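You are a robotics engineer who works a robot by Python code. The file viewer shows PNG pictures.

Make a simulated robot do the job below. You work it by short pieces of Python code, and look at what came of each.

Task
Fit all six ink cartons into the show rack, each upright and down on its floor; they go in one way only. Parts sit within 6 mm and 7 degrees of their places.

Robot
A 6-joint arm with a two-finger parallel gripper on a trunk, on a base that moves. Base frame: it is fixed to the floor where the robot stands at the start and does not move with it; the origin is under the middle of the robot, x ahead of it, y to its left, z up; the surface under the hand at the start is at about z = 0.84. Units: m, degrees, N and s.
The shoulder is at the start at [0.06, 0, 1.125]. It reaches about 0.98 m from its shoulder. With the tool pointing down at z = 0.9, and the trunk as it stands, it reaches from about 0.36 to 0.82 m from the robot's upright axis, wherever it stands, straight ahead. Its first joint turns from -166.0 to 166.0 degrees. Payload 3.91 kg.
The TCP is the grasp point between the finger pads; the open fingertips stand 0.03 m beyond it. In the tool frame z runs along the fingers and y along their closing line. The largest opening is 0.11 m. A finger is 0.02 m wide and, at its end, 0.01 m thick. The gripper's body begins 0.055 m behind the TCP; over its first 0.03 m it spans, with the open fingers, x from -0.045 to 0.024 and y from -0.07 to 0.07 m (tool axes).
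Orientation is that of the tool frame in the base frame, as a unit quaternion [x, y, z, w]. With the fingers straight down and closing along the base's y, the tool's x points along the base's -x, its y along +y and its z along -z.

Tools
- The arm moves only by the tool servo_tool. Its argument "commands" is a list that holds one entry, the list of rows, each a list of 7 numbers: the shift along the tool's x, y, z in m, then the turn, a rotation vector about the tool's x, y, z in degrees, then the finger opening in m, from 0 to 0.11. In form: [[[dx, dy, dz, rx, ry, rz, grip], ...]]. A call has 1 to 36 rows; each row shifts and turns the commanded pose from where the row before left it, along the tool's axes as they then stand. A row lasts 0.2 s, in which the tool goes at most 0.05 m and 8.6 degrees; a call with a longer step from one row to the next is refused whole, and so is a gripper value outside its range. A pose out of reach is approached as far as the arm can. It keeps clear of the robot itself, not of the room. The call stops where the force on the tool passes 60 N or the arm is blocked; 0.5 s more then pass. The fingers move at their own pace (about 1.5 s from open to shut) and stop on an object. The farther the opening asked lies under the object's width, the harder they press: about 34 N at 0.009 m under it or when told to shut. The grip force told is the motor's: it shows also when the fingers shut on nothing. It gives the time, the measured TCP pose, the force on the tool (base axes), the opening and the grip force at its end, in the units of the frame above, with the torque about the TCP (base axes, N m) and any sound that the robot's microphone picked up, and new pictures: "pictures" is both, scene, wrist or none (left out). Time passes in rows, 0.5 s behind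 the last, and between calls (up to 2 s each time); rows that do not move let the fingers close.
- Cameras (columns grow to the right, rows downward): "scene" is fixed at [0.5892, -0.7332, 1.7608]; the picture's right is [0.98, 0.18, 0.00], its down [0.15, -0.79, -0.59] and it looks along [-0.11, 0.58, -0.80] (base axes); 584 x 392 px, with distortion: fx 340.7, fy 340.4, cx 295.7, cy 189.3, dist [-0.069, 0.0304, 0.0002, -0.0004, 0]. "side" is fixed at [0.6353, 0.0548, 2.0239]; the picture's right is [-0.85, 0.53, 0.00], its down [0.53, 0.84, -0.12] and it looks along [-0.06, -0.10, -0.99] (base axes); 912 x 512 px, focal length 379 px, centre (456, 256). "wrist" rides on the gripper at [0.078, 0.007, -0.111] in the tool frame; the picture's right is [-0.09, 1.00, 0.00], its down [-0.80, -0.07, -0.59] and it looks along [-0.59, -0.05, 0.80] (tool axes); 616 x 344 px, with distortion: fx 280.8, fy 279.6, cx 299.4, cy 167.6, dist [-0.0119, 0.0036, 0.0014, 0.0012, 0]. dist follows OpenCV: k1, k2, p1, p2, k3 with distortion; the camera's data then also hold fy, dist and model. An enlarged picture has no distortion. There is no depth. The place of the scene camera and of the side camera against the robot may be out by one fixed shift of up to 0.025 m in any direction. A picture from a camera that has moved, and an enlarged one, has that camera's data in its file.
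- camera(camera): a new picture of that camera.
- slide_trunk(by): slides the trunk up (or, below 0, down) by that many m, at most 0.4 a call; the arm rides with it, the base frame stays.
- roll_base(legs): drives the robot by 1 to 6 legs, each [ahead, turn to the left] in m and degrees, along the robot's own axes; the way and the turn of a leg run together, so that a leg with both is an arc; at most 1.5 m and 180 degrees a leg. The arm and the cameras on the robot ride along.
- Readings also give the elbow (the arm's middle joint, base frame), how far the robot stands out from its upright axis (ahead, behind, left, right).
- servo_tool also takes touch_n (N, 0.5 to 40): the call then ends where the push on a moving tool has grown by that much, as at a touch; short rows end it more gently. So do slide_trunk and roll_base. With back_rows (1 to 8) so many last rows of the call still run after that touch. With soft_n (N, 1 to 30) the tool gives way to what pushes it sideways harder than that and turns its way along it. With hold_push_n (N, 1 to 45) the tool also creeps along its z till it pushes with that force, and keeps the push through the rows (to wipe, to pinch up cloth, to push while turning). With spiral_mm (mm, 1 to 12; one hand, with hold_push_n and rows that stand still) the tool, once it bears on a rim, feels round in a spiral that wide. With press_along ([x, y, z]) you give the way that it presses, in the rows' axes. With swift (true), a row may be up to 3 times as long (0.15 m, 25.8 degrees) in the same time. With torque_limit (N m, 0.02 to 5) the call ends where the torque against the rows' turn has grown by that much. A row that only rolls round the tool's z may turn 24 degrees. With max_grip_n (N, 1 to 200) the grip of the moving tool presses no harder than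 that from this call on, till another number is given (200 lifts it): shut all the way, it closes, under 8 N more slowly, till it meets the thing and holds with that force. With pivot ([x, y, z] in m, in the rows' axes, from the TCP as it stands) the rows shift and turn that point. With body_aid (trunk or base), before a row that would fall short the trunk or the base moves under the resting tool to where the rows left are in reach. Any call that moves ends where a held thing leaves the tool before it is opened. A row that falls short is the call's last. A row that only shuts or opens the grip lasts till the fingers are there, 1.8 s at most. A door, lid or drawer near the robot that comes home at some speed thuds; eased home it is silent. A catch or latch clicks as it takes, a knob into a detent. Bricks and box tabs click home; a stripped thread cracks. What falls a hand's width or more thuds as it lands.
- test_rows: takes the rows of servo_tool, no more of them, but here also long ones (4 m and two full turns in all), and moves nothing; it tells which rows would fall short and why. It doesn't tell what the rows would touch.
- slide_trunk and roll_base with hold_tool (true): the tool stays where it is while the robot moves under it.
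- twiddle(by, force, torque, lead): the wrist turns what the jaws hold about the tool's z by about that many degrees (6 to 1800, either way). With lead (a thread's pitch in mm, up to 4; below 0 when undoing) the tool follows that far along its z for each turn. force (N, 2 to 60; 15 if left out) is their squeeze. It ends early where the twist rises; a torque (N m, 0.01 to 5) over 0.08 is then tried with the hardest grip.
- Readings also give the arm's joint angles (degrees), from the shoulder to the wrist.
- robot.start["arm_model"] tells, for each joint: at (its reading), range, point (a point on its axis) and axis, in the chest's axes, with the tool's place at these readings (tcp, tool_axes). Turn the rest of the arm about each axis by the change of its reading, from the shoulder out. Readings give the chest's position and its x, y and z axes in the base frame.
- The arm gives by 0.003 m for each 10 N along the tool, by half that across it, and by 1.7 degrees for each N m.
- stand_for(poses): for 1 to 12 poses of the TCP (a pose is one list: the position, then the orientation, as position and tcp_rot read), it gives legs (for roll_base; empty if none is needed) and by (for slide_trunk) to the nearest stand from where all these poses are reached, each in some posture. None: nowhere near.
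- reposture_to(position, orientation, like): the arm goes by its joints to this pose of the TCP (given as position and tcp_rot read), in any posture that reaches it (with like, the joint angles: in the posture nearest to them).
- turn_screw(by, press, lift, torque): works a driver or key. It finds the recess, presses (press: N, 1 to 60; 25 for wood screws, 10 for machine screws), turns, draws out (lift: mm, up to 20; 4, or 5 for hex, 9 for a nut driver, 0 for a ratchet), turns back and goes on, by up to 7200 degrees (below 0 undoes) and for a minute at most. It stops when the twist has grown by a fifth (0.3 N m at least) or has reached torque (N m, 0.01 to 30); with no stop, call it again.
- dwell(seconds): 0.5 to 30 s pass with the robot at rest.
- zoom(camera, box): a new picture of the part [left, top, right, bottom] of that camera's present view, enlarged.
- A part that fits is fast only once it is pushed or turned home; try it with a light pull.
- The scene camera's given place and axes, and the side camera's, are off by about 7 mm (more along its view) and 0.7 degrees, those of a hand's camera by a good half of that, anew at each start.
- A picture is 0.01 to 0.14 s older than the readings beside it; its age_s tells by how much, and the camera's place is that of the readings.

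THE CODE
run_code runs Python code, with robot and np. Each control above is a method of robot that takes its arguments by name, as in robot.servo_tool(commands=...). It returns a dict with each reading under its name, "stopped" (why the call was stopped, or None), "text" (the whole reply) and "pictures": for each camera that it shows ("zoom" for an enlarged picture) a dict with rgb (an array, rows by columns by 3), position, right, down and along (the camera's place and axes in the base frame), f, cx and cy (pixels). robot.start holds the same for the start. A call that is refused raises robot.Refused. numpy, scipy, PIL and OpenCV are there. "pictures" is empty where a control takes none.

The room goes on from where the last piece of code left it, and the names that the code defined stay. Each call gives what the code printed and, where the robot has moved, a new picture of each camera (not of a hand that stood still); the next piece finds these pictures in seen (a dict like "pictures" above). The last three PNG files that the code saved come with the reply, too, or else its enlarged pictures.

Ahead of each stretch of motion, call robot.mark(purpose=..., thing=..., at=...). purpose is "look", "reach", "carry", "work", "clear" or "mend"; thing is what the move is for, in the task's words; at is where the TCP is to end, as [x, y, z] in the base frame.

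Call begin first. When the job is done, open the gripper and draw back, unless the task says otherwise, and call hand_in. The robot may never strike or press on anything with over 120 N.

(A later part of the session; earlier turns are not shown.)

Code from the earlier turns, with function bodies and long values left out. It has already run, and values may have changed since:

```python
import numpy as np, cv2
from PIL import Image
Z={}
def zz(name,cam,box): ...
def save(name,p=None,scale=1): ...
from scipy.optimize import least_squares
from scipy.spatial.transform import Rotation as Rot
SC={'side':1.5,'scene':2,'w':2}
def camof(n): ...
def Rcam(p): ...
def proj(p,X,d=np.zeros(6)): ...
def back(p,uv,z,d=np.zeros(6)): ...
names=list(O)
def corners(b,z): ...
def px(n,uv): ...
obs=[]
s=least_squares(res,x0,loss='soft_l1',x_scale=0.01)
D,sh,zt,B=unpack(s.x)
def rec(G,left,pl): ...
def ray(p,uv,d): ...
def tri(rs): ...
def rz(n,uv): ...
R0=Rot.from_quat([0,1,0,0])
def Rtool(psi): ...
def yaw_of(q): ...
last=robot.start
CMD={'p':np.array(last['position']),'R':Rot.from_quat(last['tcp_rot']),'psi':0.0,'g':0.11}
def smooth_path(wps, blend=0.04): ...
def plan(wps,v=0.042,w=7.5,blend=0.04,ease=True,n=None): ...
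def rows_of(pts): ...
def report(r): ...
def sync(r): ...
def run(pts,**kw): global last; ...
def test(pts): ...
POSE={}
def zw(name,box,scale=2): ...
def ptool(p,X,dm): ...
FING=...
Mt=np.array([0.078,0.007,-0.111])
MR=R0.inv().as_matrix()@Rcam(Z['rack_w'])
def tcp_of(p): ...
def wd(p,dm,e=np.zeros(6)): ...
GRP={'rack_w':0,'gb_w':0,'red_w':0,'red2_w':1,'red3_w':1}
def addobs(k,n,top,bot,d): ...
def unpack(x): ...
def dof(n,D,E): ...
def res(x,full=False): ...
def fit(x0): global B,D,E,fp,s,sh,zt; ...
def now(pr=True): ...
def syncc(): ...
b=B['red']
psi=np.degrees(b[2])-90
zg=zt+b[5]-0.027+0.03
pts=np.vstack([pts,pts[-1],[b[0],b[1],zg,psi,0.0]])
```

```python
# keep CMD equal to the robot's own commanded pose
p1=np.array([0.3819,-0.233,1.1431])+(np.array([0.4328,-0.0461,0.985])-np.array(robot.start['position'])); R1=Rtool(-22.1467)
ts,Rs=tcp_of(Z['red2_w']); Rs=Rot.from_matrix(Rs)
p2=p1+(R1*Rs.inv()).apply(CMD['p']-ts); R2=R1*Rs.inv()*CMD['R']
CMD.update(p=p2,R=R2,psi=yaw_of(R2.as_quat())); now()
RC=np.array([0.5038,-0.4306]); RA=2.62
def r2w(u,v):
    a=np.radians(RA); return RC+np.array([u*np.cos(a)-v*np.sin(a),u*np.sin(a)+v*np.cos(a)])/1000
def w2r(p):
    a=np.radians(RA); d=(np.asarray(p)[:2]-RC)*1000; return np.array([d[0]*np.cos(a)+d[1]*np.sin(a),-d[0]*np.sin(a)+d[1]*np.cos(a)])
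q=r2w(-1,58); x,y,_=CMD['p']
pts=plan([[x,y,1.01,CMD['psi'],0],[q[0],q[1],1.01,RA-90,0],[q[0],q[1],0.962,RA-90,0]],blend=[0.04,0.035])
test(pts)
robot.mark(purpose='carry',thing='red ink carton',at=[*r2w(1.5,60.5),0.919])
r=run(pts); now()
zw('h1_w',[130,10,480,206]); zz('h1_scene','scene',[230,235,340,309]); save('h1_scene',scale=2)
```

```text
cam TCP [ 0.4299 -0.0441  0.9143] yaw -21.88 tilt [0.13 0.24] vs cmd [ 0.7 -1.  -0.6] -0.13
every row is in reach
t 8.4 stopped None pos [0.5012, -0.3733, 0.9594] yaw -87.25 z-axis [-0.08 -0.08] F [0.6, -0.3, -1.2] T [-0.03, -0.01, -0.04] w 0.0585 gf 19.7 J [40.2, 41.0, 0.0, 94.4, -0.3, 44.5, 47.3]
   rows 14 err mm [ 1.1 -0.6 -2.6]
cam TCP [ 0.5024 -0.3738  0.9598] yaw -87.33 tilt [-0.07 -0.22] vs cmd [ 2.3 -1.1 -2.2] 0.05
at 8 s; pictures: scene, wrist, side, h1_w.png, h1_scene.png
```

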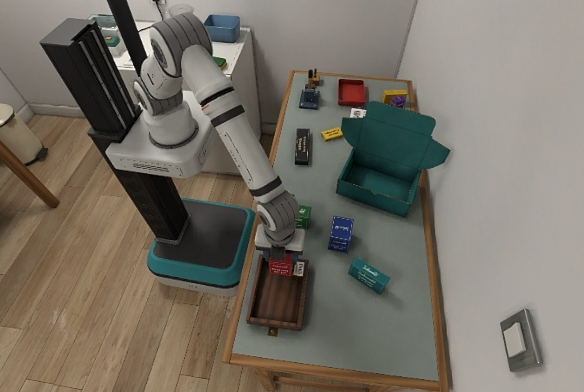

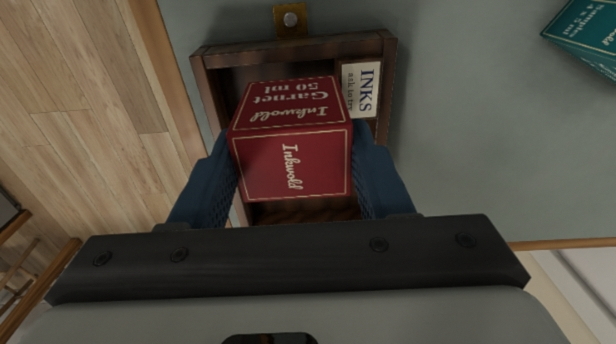

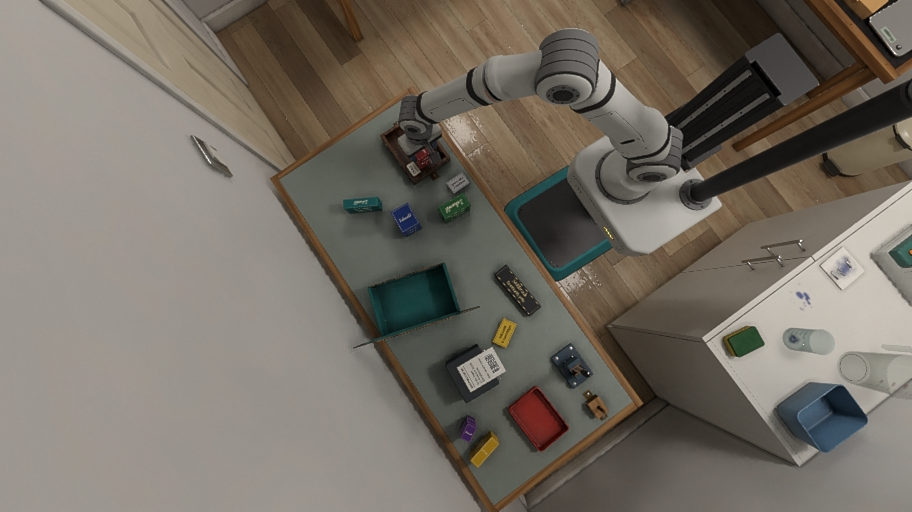

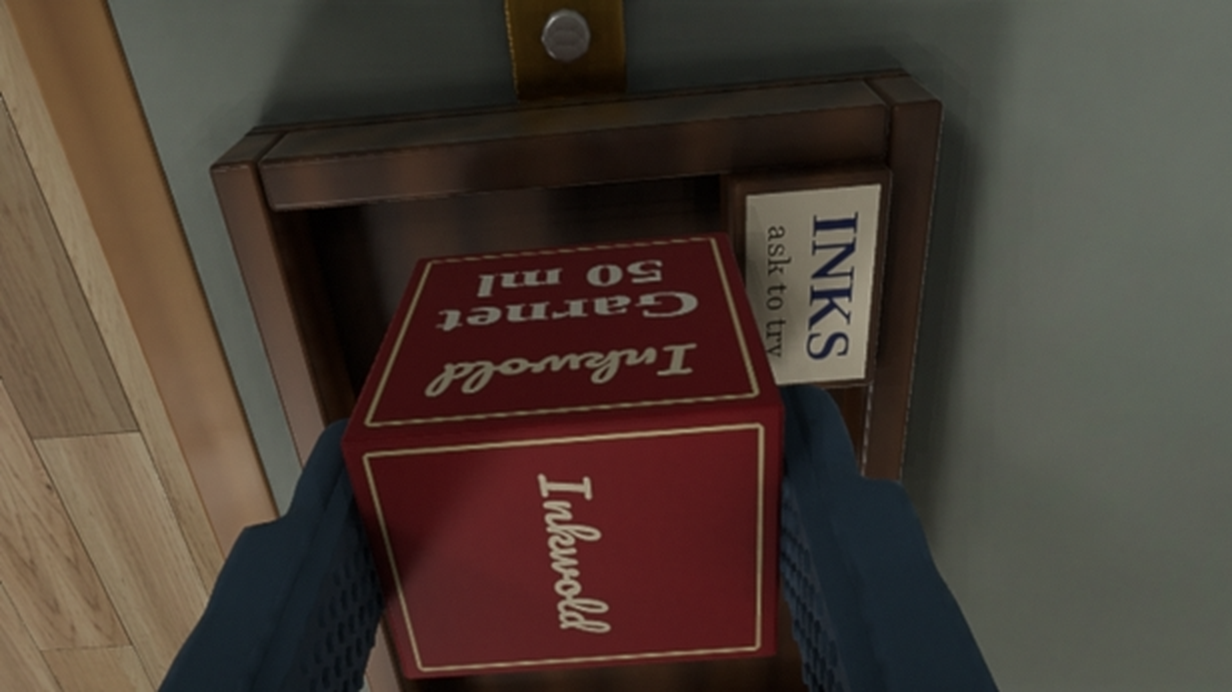

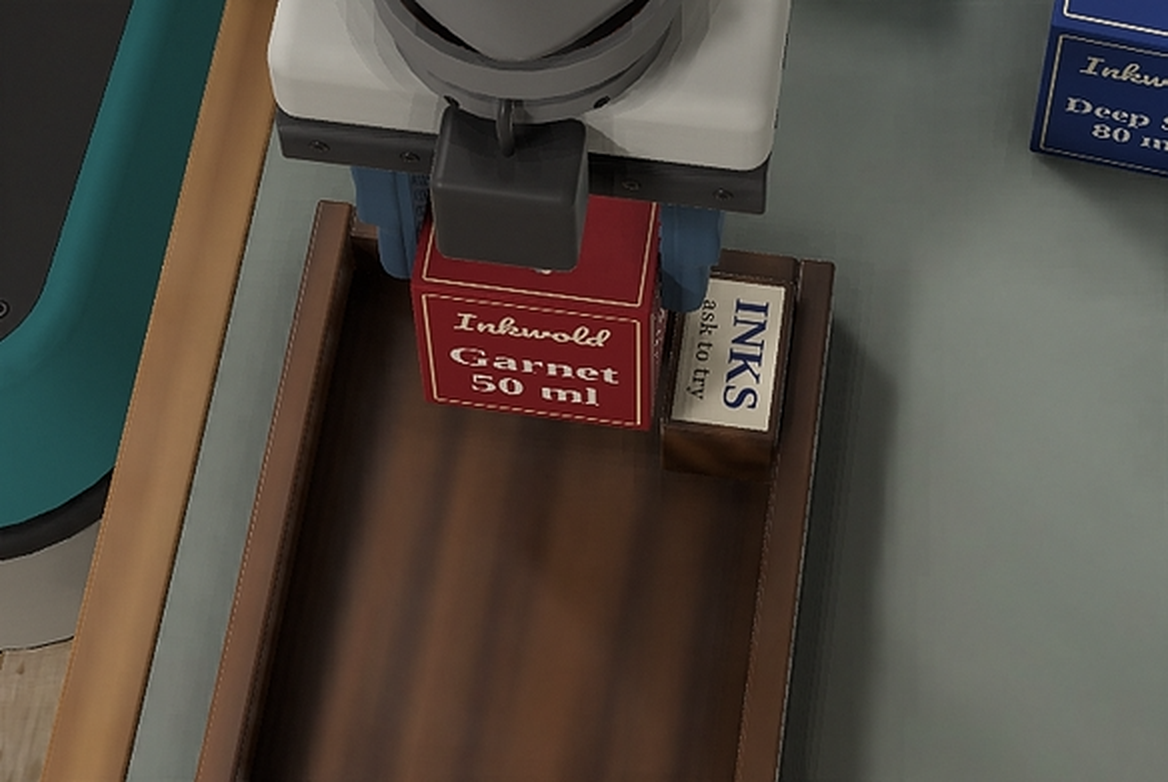

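```python
def addobs(k,n,top,bot,d=None,pr_=False):
    if d is None: d=wd(Z[n],D['w']) if camof(n)=='w' else D[camof(n)]
    al=[(u,1) for u in top]+[(u,0) for u in bot]
    pr={1:proj(Z[n],corners(B[k],zt+B[k][5]),d),0:proj(Z[n],corners(B[k],zt),d)}
    for u,t in al:
        e=pr[t]-px(n,u); i=int(np.argmin(np.linalg.norm(e,axis=1))); obs.append((k,n,t,i,px(n,u)))
        if pr_: print(k,n,t,i,e[i].round(1))
o=22+6*len(names); xs=s.x.copy(); names.append('label'); lab=B['post'].copy(); lab[3:5]-=0.004; B['label']=lab
addobs('label','rack_side',[(553,549),(616,510),(681,602),(619,643)],[])
addobs('label','rack_scene',[(719,99),(799,107),(783,230),(702,221)],[])
addobs('label','rack_w',[(741,580),(889,564),(915,642),(769,658)],[])
GRP['h1_w']=2
addobs('label','h1_w',[(746,195),(881,184),(865,377)],[],pr_=True)
addobs('label','h1_scene',[(786,286),(769,430),(671,420)],[],pr_=True)
addobs('rack','h1_w',[(210,166),(941,101)],[(250,130),(901,68)],pr_=True)
addobs('inner','h1_w',[(273,210)],[],pr_=True)
addobs('post','h1_w',[(890,169),(868,385)],[],pr_=True)
fit(np.r_[xs[:o],lab,xs[o:],np.zeros(6)])
DIM={'red':(58,43,69.2),'teal':(103,28,64.4),'blue':(73,58,71.5),'green':(88,43,61.6),'gold':(88,28,54.6),'purple':(43,28,80.3)}
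def boxpts(k,q,shrink=0.0002):
    # q: bottom centre xyz, yaw of long axis, tilt x, tilt y
    L,W,H=np.array(DIM[k])/1000; L-=shrink; W-=shrink
    P=np.array([[sx*L/2,sy*W/2,t*H] for t in(0,1) for sx,sy in[(1,1),(-1,1),(-1,-1),(1,-1)]])
    return (Rot.from_rotvec([q[4],q[5],0])*Rot.from_euler('z',q[3])).apply(P)+q[:3]
def dcam(n): 
    if camof(n)!='w': return D[camof(n)]
    return wd(Z[n],D['w'],E[GRP[n]] if n in GRP else np.zeros(6))
def fitbox(k,q0,views,sig=(0.01,0.01,0.003,0.1,0.02,0.02)):
    q0=np.array(q0,float); ob=[]
    for n,top,bot in views:
        pr=proj(Z[n],boxpts(k,q0),dcam(n))
        for u,t in [(u,1) for u in top]+[(u,0) for u in bot]:
            i=4*t+int(np.argmin(np.linalg.norm(pr[4*t:4*t+4]-px(n,u),axis=1))); ob.append((n,i,px(n,u)))
    f=lambda q: np.r_[np.concatenate([(proj(Z[n],boxpts(k,q)[i],dcam(n))[0]-u)/0.7 for n,i,u in ob]),(q-q0)/sig]
    s_=least_squares(f,q0,x_scale=0.01,loss='soft_l1'); q=s_.x
    print(k,'bottom',q[:3],'rack',w2r(q).round(2),'top rack',w2r(boxpts(k,q)[4:].mean(0)).round(2),'yaw %.2f (vs rack %.2f)'%(np.degrees(q[3]),(np.degrees(q[3])-RA+45)%90-45),'tilt',np.degrees(q[4:]).round(2),'rms %.2f'%np.sqrt((s_.fun[:-6]**2).mean()))
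    return q
RC=B['rack'][:2].copy(); RA=np.degrees(B['rack'][2])-90
print('post',w2r(B['post']),'inner',w2r(B['inner']))
t,R,y=now(); print(w2r(t))
q0=[t[0],t[1],t[2]-0.0728,np.radians(RA),0,0]
vw=('h1_w',[(341,444),(783,405),(776,656),(406,678)],[(420,259),(727,233)]); vs=('h1_scene',[(411,283),(655,312)],[(426,402),(651,430)])
fitbox('red',q0,[vw]); fitbox('red',q0,[vs]); qr=fitbox('red',q0,[vw,vs])
```

```text
label h1_w 1 0 [-4.   0.4]
label h1_w 1 3 [-4.4  0.2]
label h1_w 1 2 [-4.1  0.6]
label h1_scene 1 3 [-0.2 -0.1]
label h1_scene 1 2 [-0.7 -0.3]
label h1_scene 1 1 [ 0.  -1.4]
rack h1_w 1 0 [-4.4  1.5]
rack h1_w 1 3 [-3.4  0.9]
rack h1_w 0 0 [-1.5  0.1]
rack h1_w 0 3 [-2.9  1.2]
inner h1_w 1 0 [-3.9  1.9]
post h1_w 1 3 [-3.   1.7]
post h1_w 1 2 [-1.2  0.5]
side [ 0.0108 -0.0091 -0.0172] [ 0.0577 -0.343   0.1542]
scene [ 0.0155 -0.0143 -0.0124] [ 0.5266 -0.0624 -0.227 ]
w [0.0033 0.0037 0.0026] [ 0.207  -0.0292 -0.1373]
zt 0.8402117148091814 fp [0.0097 0.0009 0.0297]
[[-0.08 -0.29 -0.33 -0.    0.04 -0.04]
 [ 0.28  0.37  0.15 -0.02 -0.04  0.05]
 [-0.19 -0.03  0.15 -0.    0.    0.  ]]
teal [ 0.7374 -0.3532] 153.25 [102.9  27.6  64.4]
blue [ 0.6491 -0.2413] 87.83 [73.  58.1 71.6]
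green [ 0.5065 -0.1967] 178.1 [87.9 43.1 61.6]
red [ 0.4304 -0.043 ] 67.97 [58.  42.8 69.2]
purple [0.8122 0.367 ] 30.75 [43.2 27.8 80.4]
gold [0.8051 0.4417] 14.35 [88.2 27.9 54.6]
rack [ 0.505  -0.4309] 92.73 [185.4 140.1  30.2]
inner [ 0.505  -0.4311] 92.63 [167.  120.1  30.6]
post [ 0.5475 -0.368 ] 92.6 [44.3 29.  37.3]
label [ 0.5477 -0.3682] 92.72 [40.3 25.4 37.6]
rms 0.7929180970800933
('teal', 'tb_side', 0, np.int64(0)) [-3.416  -4.2744]
('blue', 'tb_side', 1, np.int64(3)) [-2.0669  1.93  ]
('red', 'gr_scene', 1, np.int64(2)) [-2.4354  1.6505]
('post', 'rack_scene', 1, np.int64(0)) [ 0.8028 -2.4291]
('rack', 'h1_w', 0, 0) [ 2.2776 -1.1903]
('red2_w', -1, 1, (957, 640)) [-0.2715 -2.7188]
post [45.4398 60.8583] inner [-0.0135 -0.1509]
cam TCP [ 0.5024 -0.3738  0.9598] yaw -87.33 tilt [-0.07 -0.22] vs cmd [ 2.3 -1.1 -2.2] 0.05
[ 0.1213 57.2076]
red bottom [ 0.5021 -0.3756  0.8867] rack [-0.23 55.35] top rack [-0.06 55.93] yaw 2.82 (vs rack 0.09) tilt [-0.48  0.12] rms 0.80
red bottom [ 0.5024 -0.378   0.8896] rack [-0.06 52.99] top rack [ 0.7  53.82] yaw 3.15 (vs rack 0.42) tilt [-0.71  0.59] rms 0.90
red bottom [ 0.5021 -0.376   0.8861] rack [-0.28 54.96] top rack [-0.08 55.47] yaw 2.89 (vs rack 0.16) tilt [-0.43  0.15] rms 1.27
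at 8 s; pictures: none, as the robot has not moved
```

```python
for z in [0.843,0.845,0.847,0.849]:
    print(z,proj(Z['h1_scene'],corners(B['post'],z)[[1]],D['scene'])*2+0.5, proj(Z['rack_scene'],corners(B['post'],z)[[1]],D['scene'])*2+0.5, proj(Z['rack_w'],corners(B['post'],z)[[1]],dcam('rack_w'))*2+0.5)
def crop(n,box,k=4,gain=1.0,out=None):
    im=np.clip(Z[n]['rgb'].astype(float)*gain,0,255).astype(np.uint8); sc=SC[camof(n)]
    im=Image.fromarray(im); im=im.resize((int(im.width*sc),int(im.height*sc)),Image.BICUBIC).crop(box); im=im.resize((im.width*k,im.height*k),Image.BICUBIC); im.save(out or n+'_crop.png')
crop('h1_scene',(620,380,820,520),5,2.5)
t4,R4=tcp_of(Z['red4_w'])
q=fitbox('red',[0.4304,-0.043,0.8402,np.radians(68),0,0],[('red4_w',[(315,143),(833,100),(825,393),(389,421)],[])],sig=(0.01,0.01,0.003,0.1,0.003,0.003)); print(R4.T@(q[:3]-t4))
print(R.inv().apply(qr[:3]-t))
```

```text
0.843 [[662.761  475.3496]] [[695.2896 268.1041]] [[764.0484 505.7997]]
0.845 [[662.7234 472.4421]] [[695.2579 265.6504]] [[762.2413 509.5468]]
0.847 [[662.6857 469.5247]] [[695.2261 263.1883]] [[760.422  513.3194]]
0.849 [[662.6479 466.5973]] [[695.1941 260.7179]] [[758.5902 517.1177]]
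red bottom [ 0.431  -0.0444  0.8413] rack [-55.51 389.66] top rack [-55.55 389.72] yaw 68.24 (vs rack -24.50) tilt [-0.05 -0.03] rms 0.80
[-0.001  -0.0002  0.073 ]
[-0.002  -0.0003  0.0738]
at 8 s; pictures: h1_scene_crop.png
```

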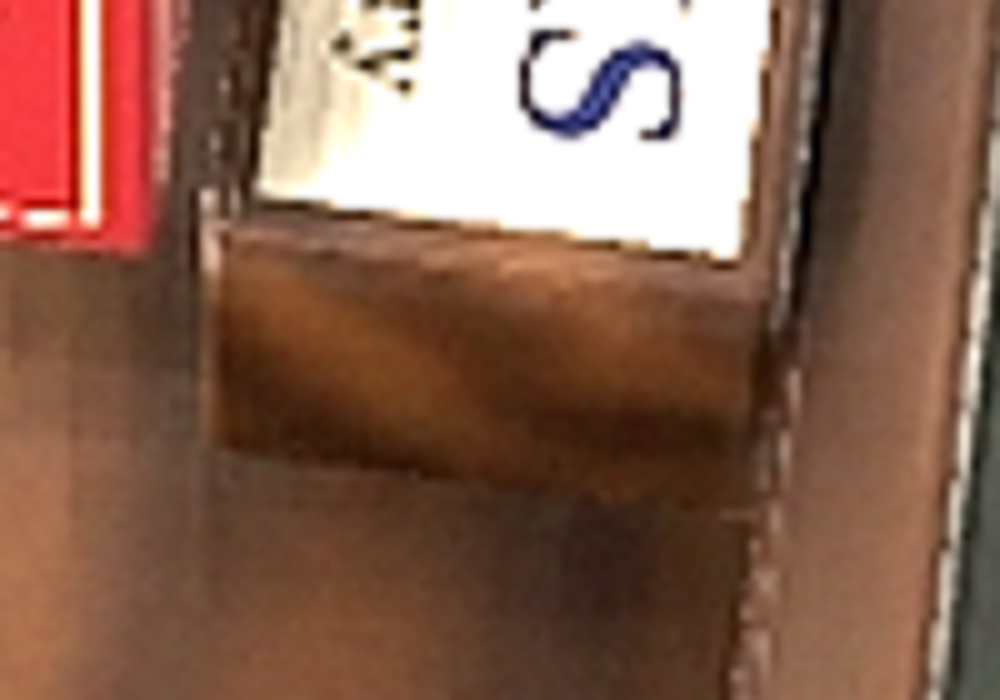

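```python
def rel(path,g=None):
    # path: cumulative offsets (u,v,z in mm along rack axes[, dpsi]) from the commanded pose
    a=np.radians(RA); out=[]
    for w in path:
        u,v,z=w[:3]; dp=w[3] if len(w)>3 else 0
        out.append([*(CMD['p']+np.array([u*np.cos(a)-v*np.sin(a),u*np.sin(a)+v*np.cos(a),z])/1000),CMD['psi']+dp,CMD['g'] if g is None else g])
    return np.array(out)
def lower(du0,dv0,du1,dv1,z_in,z_floor,dpsi=0,over=3):
    # side shift 0 above the rim (z_in), side shift 1 inside, then short rows to the floor
    zs=list(np.linspace(0,-(z_floor-3),int(np.ceil((z_floor-3)/4.8))+1)[1:])+list(-np.arange(z_floor-2,z_floor+over+0.1,1.0))
    out=[]
    for z in zs:
        f0=min(1,-z/max(z_in*0.6,1)); f1=np.clip((-z-z_in-2)/max(z_floor-3-z_in-2,1),0,1)
        out.append([du0*f0+du1*f1,dv0*f0+dv1*f1,z,dpsi*f0])
    return out
pts=rel(lower(0,2.8,1.3,2.2,17,40.3))
r=run(pts,touch_n=4); t,R,y=now(); print(w2r(t))
zw('p1_w',[130,10,480,206]); zz('p1_scene','scene',[230,235,340,309]); save('p1_scene',scale=2)
```

```text
t 11.4 stopped stopped in row 13: the force on the tool changed by as much as was asked; the commanded pose now lies on the row's line, as far along as the tool got pos [0.5012, -0.3695, 0.9227] yaw -87.08 z-axis [-0.07 -0.25] F [-0.7, -0.7, -1.4] T [-0.02, 0.0, 0.02] w 0.0585 gf 19.8 J [39.8, 44.1, 0.0, 95.7, -0.3, 40.1, 47.6]
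    stopped in row 13: the force on the tool changed by as much as was asked; the commanded pose now lies on the row's line, as far along as the tool got
   rows 14 err mm [-0.  -1.8  4. ]
cam TCP [ 0.5027 -0.3678  0.9226] yaw -87.11 tilt [-0.05 -0.22] vs cmd [ 1.5  1.7 -0.1] -0.03
[ 0.729  63.1804]
at 11 s; pictures: scene, wrist, side, p1_w.png, p1_scene.png
```

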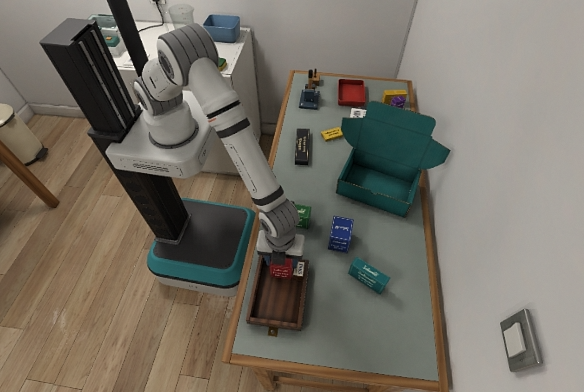

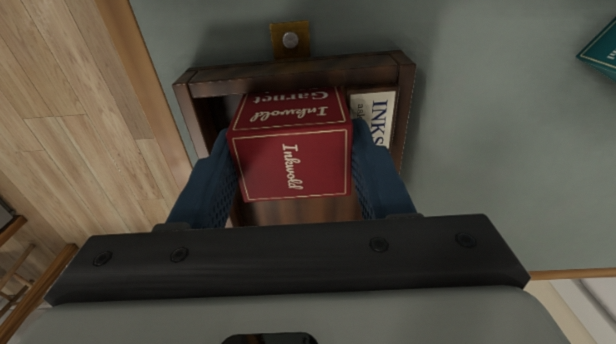

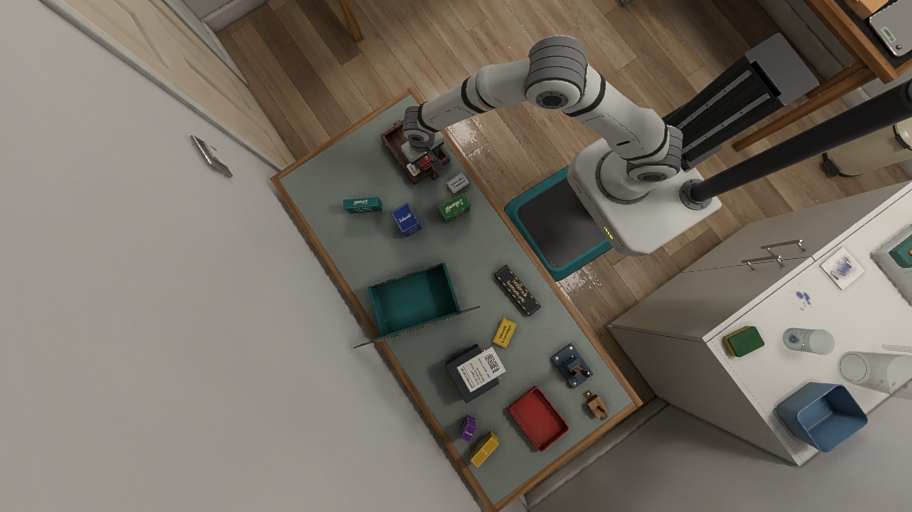

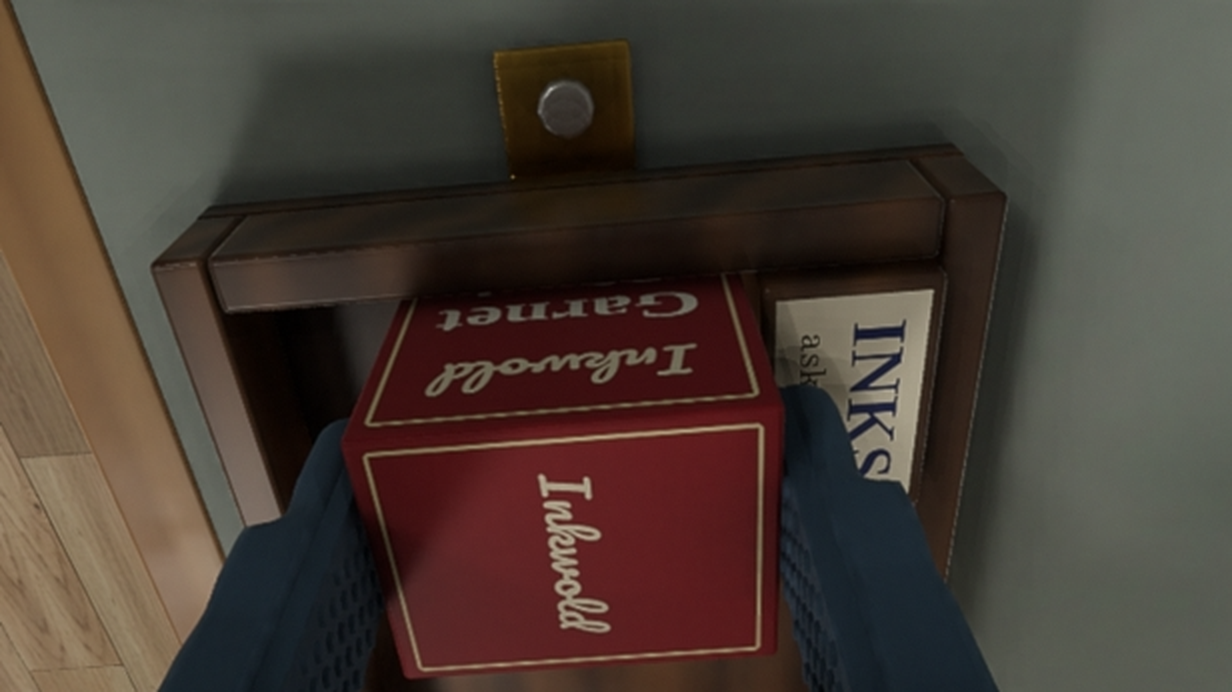

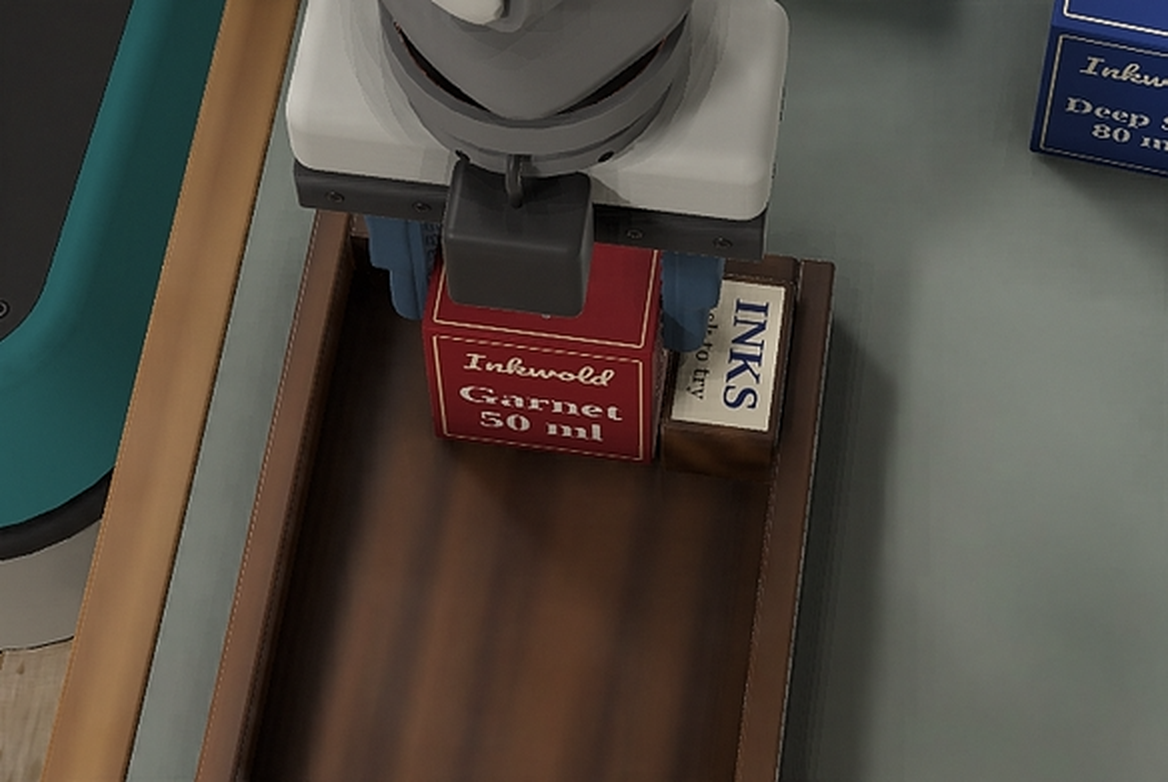

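```python
GRP['p1_w']=3
addobs('label','p1_w',[(776,301),(934,289)],[],pr_=True)
addobs('rack','p1_w',[(150,266),(1007,193)],[(207,207),(955,143)],pr_=True)
addobs('inner','p1_w',[(225,313)],[],pr_=True)
fit(np.r_[s.x,np.zeros(6)])
RC=B['rack'][:2].copy(); RA=np.degrees(B['rack'][2])-90
q0=[t[0],t[1]-0.002,t[2]-0.0735,np.radians(RA),0,0]
vw=('p1_w',[(341,444),(783,405),(776,656),(406,678)],[]); vs=('p1_scene',[(422,320),(657,349)],[(436,435),(653,464)])
fitbox('red',q0,[vw],sig=(0.01,0.01,0.003,0.1,0.005,0.005)); fitbox('red',q0,[vs],sig=(0.01,0.01,0.003,0.1,0.005,0.005)); qr=fitbox('red',q0,[vw,vs])
```

```text
label p1_w 1 0 [-4.6  0.9]
label p1_w 1 3 [-4.6  0.9]
rack p1_w 1 0 [-3.3 -0.6]
rack p1_w 1 3 [-5.5  1.2]
rack p1_w 0 0 [-2.2  0.7]
rack p1_w 0 3 [-5.8  1.5]
inner p1_w 1 0 [-2.9  0.2]
side [ 0.0109 -0.0091 -0.0176] [ 0.057  -0.3411  0.1943]
scene [ 0.0162 -0.0141 -0.0127] [ 0.5283 -0.0652 -0.1868]
w [0.0032 0.0037 0.0029] [ 0.2088 -0.0664 -0.1489]
zt 0.8402449702986986 fp [0.0097 0.0008 0.0297]
[[-0.04 -0.32 -0.25 -0.    0.04 -0.02]
 [ 0.34  0.33  0.26 -0.02 -0.04  0.06]
 [ 0.19  0.19  0.37  0.01 -0.01  0.01]
 [-0.87 -0.18 -0.35 -0.01  0.01 -0.02]]
teal [ 0.7378 -0.353 ] 153.29 [102.8  27.6  64.3]
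blue [ 0.6494 -0.2412] 87.87 [73.  58.1 71.5]
green [ 0.5068 -0.1967] 178.14 [87.9 43.1 61.5]
red [ 0.4306 -0.0431] 68.0 [57.9 42.7 69.1]
purple [0.812 0.367] 30.79 [43.2 27.8 80.3]
gold [0.8048 0.4417] 14.39 [88.1 27.9 54.6]
rack [ 0.5055 -0.4309] 92.78 [185.3 140.2  30.1]
inner [ 0.5055 -0.431 ] 92.67 [166.9 120.1  30.5]
post [ 0.5479 -0.3679] 92.64 [44.3 29.  37.2]
label [ 0.5481 -0.3682] 92.77 [40.3 25.3 37.5]
rms 0.7909678273830745
('teal', 'tb_side', 0, np.int64(0)) [-3.4513 -4.3222]
('blue', 'tb_side', 1, np.int64(3)) [-2.0539  1.9223]
('red', 'gr_scene', 1, np.int64(2)) [-2.4329  1.7099]
('post', 'rack_scene', 1, np.int64(0)) [ 0.7934 -2.4065]
('red2_w', -1, 1, (957, 640)) [-0.3012 -2.6786]
red bottom [ 0.5018 -0.3695  0.8488] rack [-0.77 61.52] top rack [-0.68 61.58] yaw 3.09 (vs rack 0.32) tilt [-0.06  0.07] rms 0.99
red bottom [ 0.5022 -0.3717  0.8529] rack [-0.41 59.24] top rack [-0.21 60.39] yaw 2.65 (vs rack -0.13) tilt [-0.96  0.12] rms 1.25
red bottom [ 0.5016 -0.3703  0.849 ] rack [-1.01 60.7 ] top rack [-0.63 61.92] yaw 2.96 (vs rack 0.18) tilt [-1.02  0.27] rms 1.34
at 11 s; pictures: none, as the robot has not moved
```

```python
CMD['p']=t.copy(); CMD['R']=R; CMD['psi']=y
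rows=[[0,0.001,0.001,0,0,0,0],[0,0.001,0.001,0,0,0,0],[0,0,0.001,0,0,0,0],[0]*7,[0]*7]
r=robot.servo_tool(commands=[rows]); last=r; report(r); t,R,y=now(); print(w2r(t))
```

```text
t 12.5 stopped None pos [0.5021, -0.3676, 0.9226] yaw -86.92 z-axis [ 0.17 -0.16] F [-3.3, -0.1, 7.9] T [0.12, -0.07, 0.06] w 0.0585 gf 19.3 J [39.7, 44.4, 0.0, 95.2, -0.1, 40.3, 47.4]
    mean force: [-2.87, -0.48, 6.83]
cam TCP [ 0.5018 -0.3679  0.9218] yaw -87.13 tilt [ 0.03 -0.16] vs cmd [-1.  -0.1 -0.8] -0.01
[-0.6817 63.1065]
at 13 s; pictures: scene, wrist, side
```

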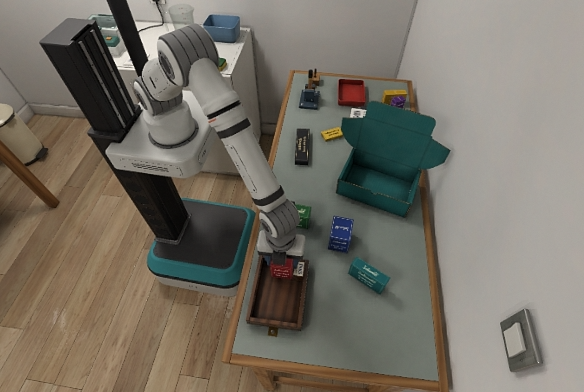

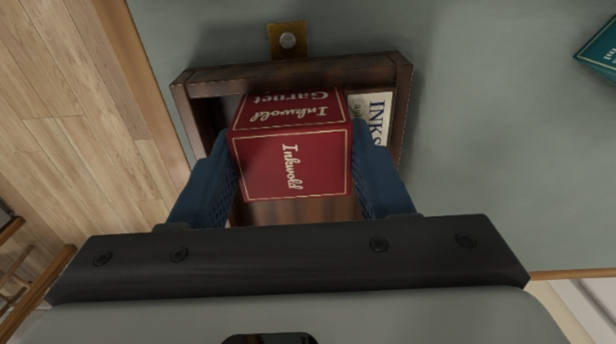

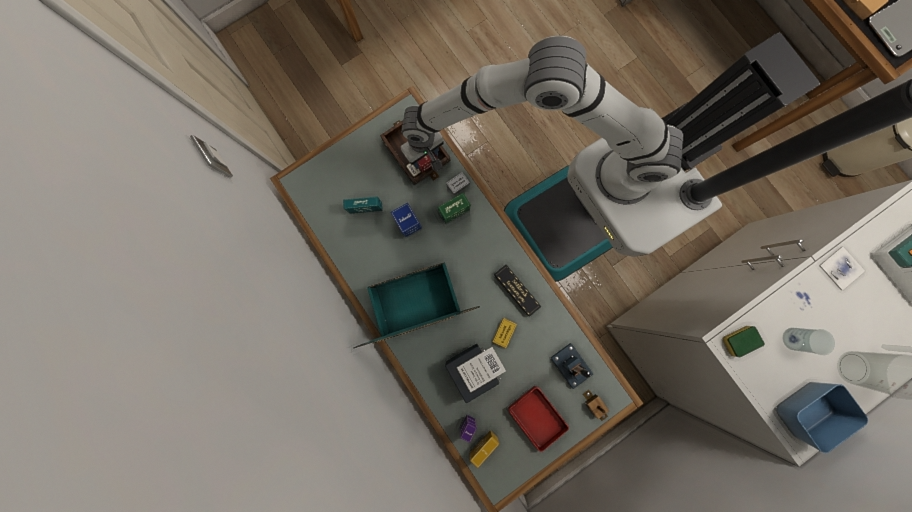

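```python
zw('p2_w',[130,10,480,206]); zz('p2_scene','scene',[230,235,340,309]); save('p2_scene',scale=2); zz('p2_side','side',[345,115,497,200]); save('p2_side',scale=1.5)
```

```text
at 13 s; pictures: p2_w.png, p2_scene.png, p2_side.png
```

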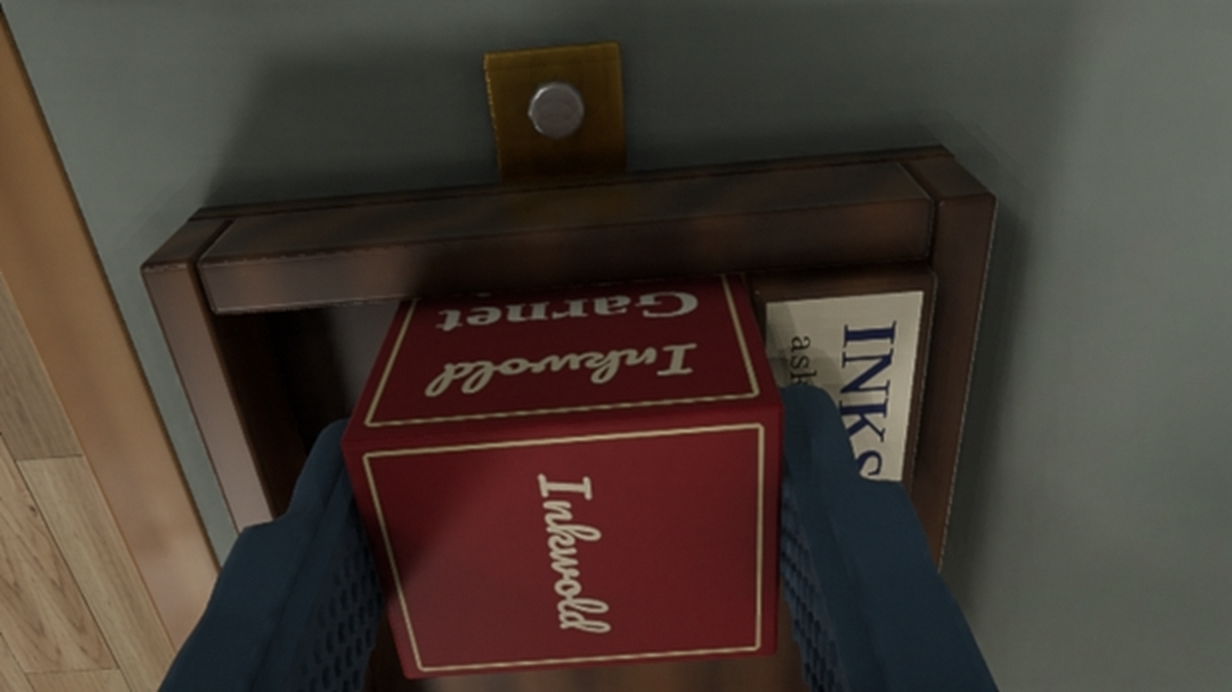

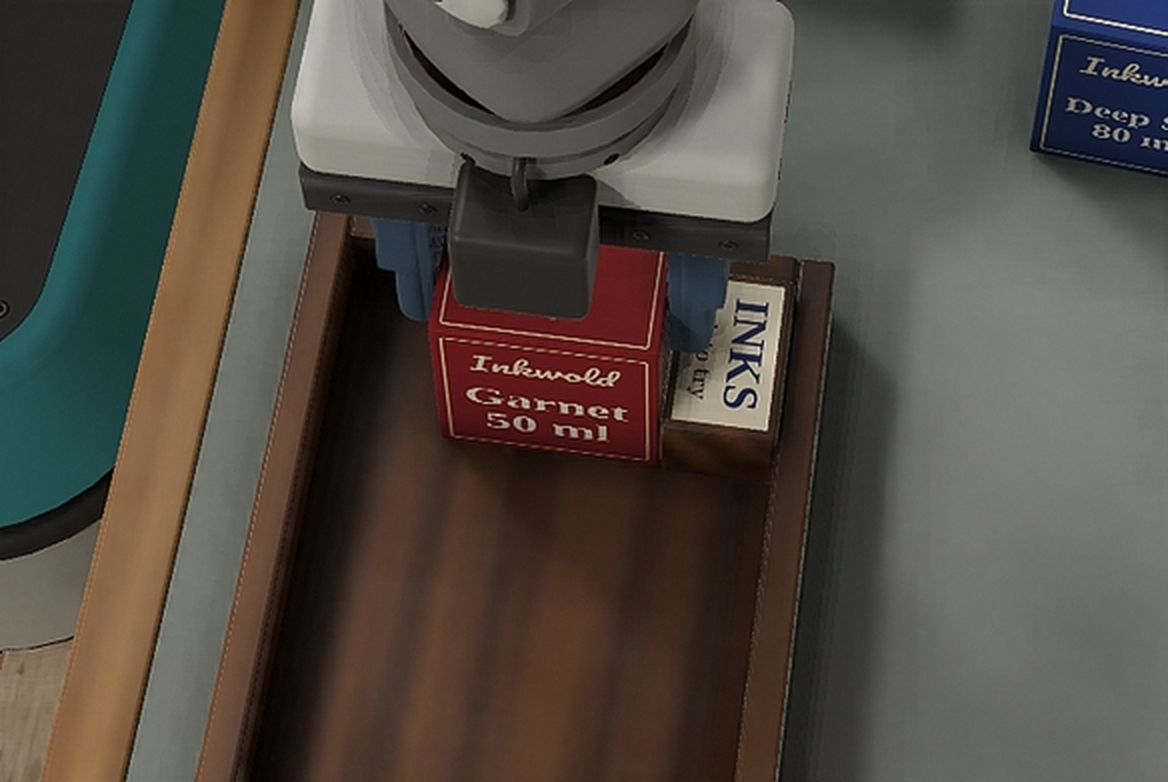

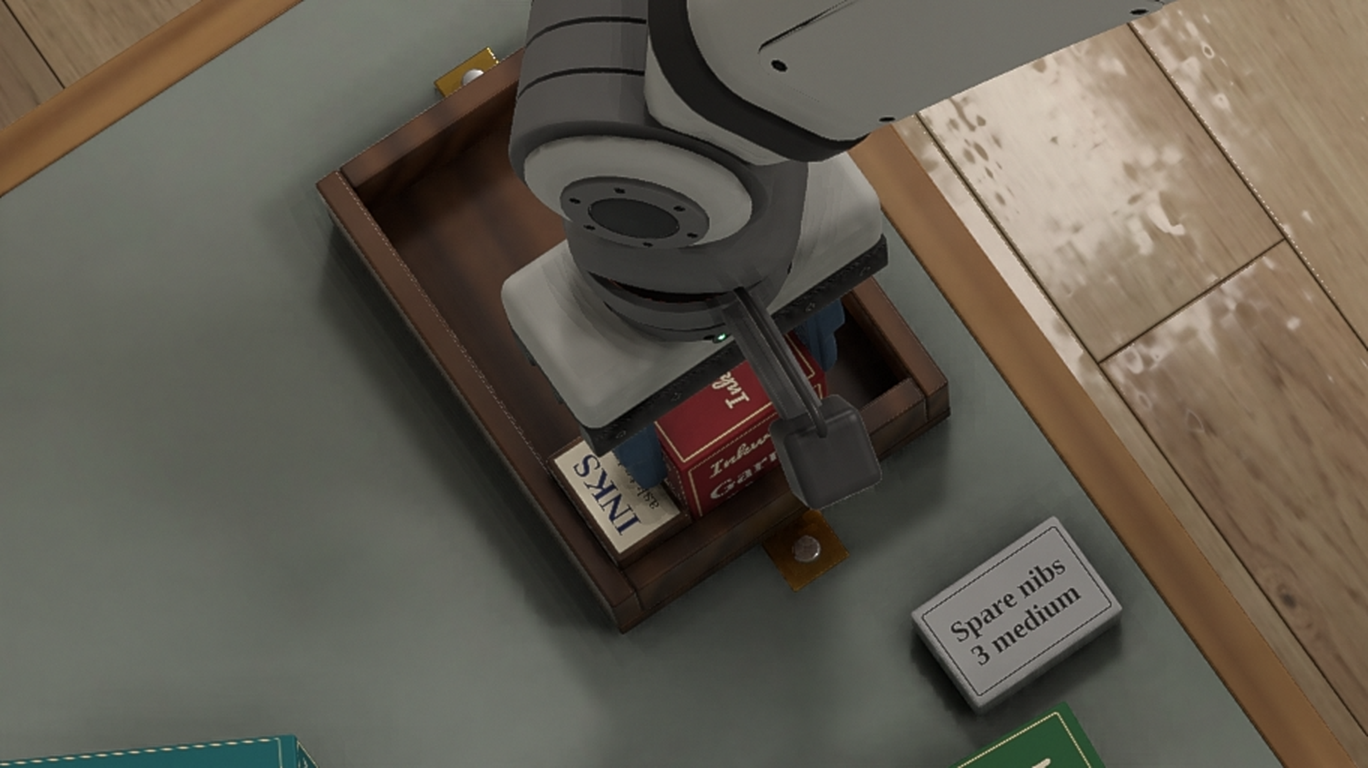

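```python
CMD.update(p=np.array([0.5035,-0.368,0.920]),R=Rtool(-87.38),psi=-87.38,g=0.068)
x,y,z=CMD['p']
robot.mark(purpose='clear',thing='red ink carton',at=[x,y,0.99])
pts=np.vstack([[x,y,z,-87.38,0.068],plan([[x,y,0.96,-87.38,0.068],[x+0.015,y,0.995,-72,0.062]],v=0.035,blend=0.015)])
r=run(pts); now()
robot.mark(purpose='reach',thing='teal ink carton',at=[0.7458,-0.357,0.908])
r=robot.roll_base(legs=[[0.12,0]]); last=r; report(r); print(r['robot x, y, heading'],r['chest position'],r['chest axes']); now()
zz('r1_scene','scene',[230,235,340,309]); save('r1_scene',scale=2); zz('r1_side','side',[345,115,497,200]); save('r1_side',scale=1.5)
```

```text
t 15.8 stopped None pos [0.5166, -0.3661, 0.9945] yaw -71.86 z-axis [-0.19  0.13] F [-0.2, 0.2, 0.5] T [0.01, -0.03, -0.01] w 0.0624 gf 0.1 J [38.7, 39.1, 0.0, 91.7, 0.0, 49.4, 33.2]
   rows 6 err mm [-1.9  1.9 -0.5]
cam TCP [ 0.5177 -0.3669  0.9936] yaw -72.01 tilt [-0.15  0.05] vs cmd [-0.8  1.1 -1.4] -0.01
t 17.6 stopped None pos [0.6354, -0.3663, 0.9939] yaw -71.86 z-axis [-0.19  0.13] F [0.6, 0.5, -0.5] T [0.0, 0.01, 0.0] w 0.0624 gf 0.0 J [38.7, 39.1, 0.0, 91.6, 0.0, 49.4, 33.2]
[0.1192, 0.0008, 0.0] [0.1189, 0.0007, 1.1246] [[1.0, 0.0002, 0.0001], [-0.0002, 1.0, 0.0], [-0.0001, 0.0, 1.0]]
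cam TCP [ 0.637  -0.3645  0.9946] yaw -72.00 tilt [-0.04  0.03] vs cmd [118.5   3.5  -0.4] 0.0
at 18 s; pictures: scene, wrist, side, r1_scene.png, r1_side.png
```

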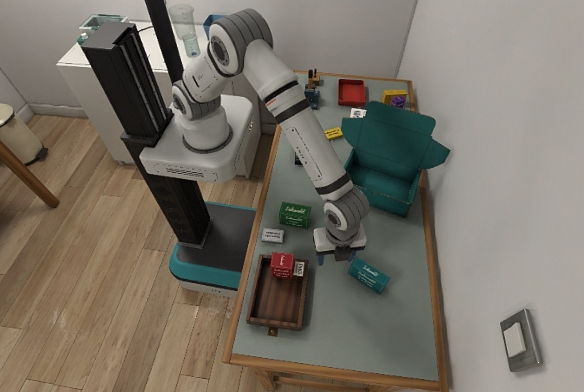

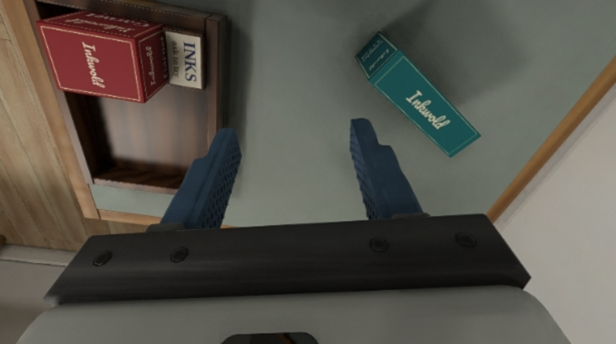

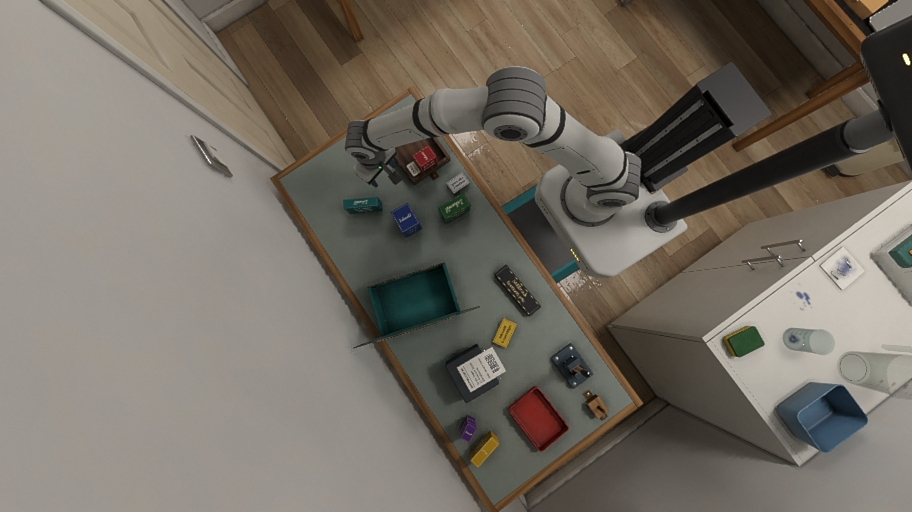

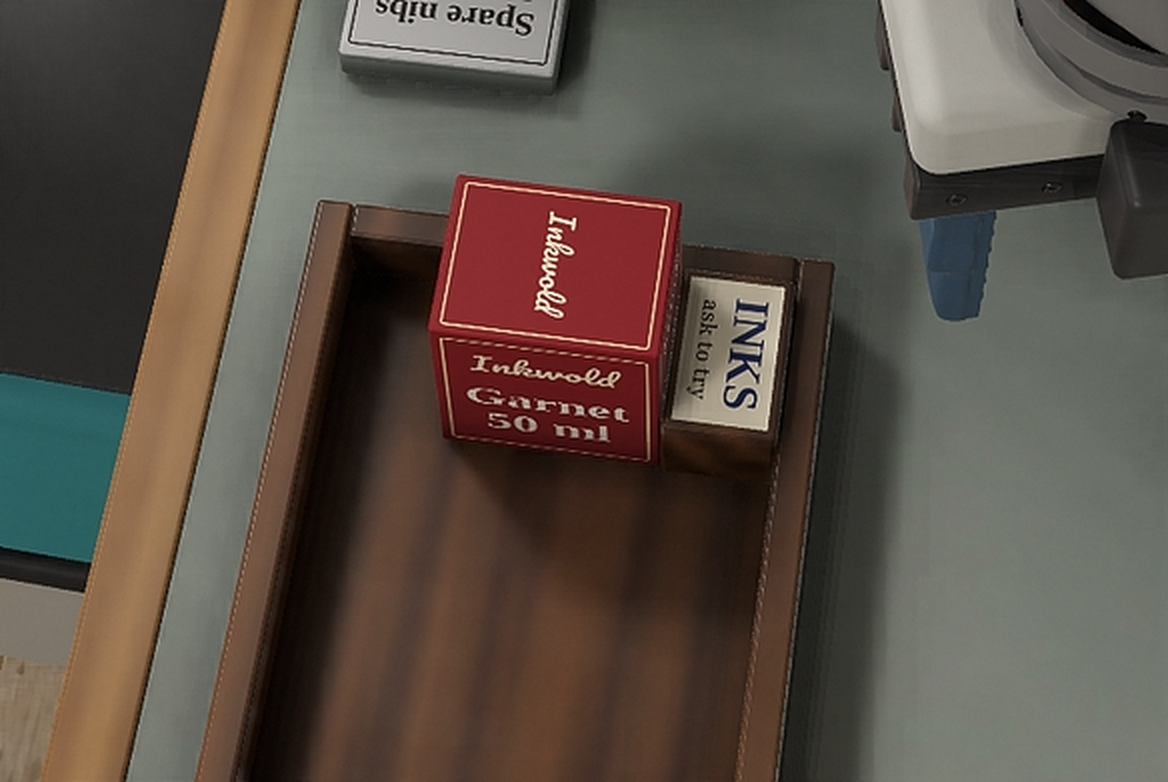

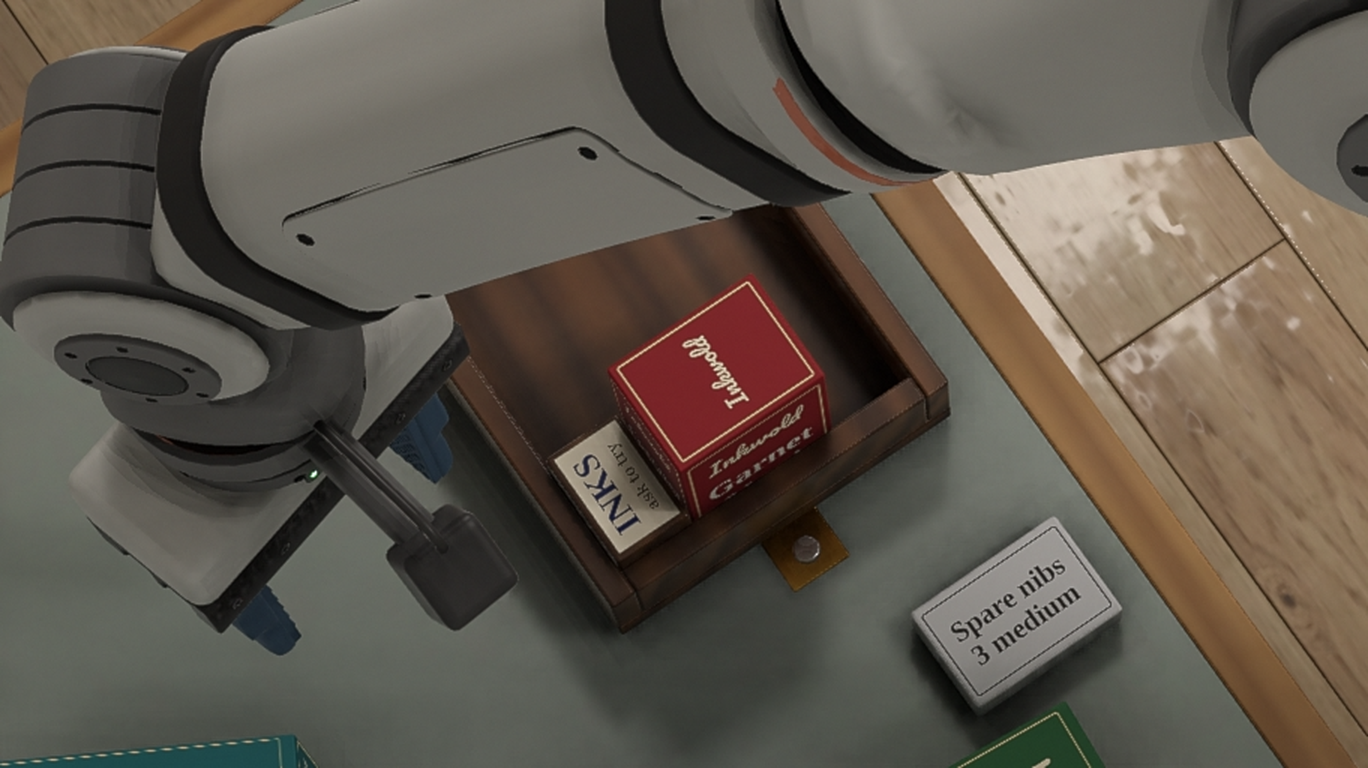

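```python
zw('t1_w',[320,15,560,165]); zw('t2_w',[20,0,330,200])
qred=fitbox('red',[*r2w(1.5,61),0.848,np.radians(RA),0,0],[('r1_scene',[(459,174),(682,201),(664,350),(428,321)],[(443,436),(659,464)]),('r1_side',[(609,368),(750,275),(824,376),(683,470)],[])],sig=(0.01,0.01,0.003,0.1,0.002,0.002))
```

```text
red bottom [ 0.5034 -0.3697  0.8483] rack [ 0.89 61.21] top rack [ 0.89 61.27] yaw 2.55 (vs rack -0.22) tilt [-0.05 -0.  ] rms 1.93
at 18 s; pictures: t1_w.png, t2_w.png
```

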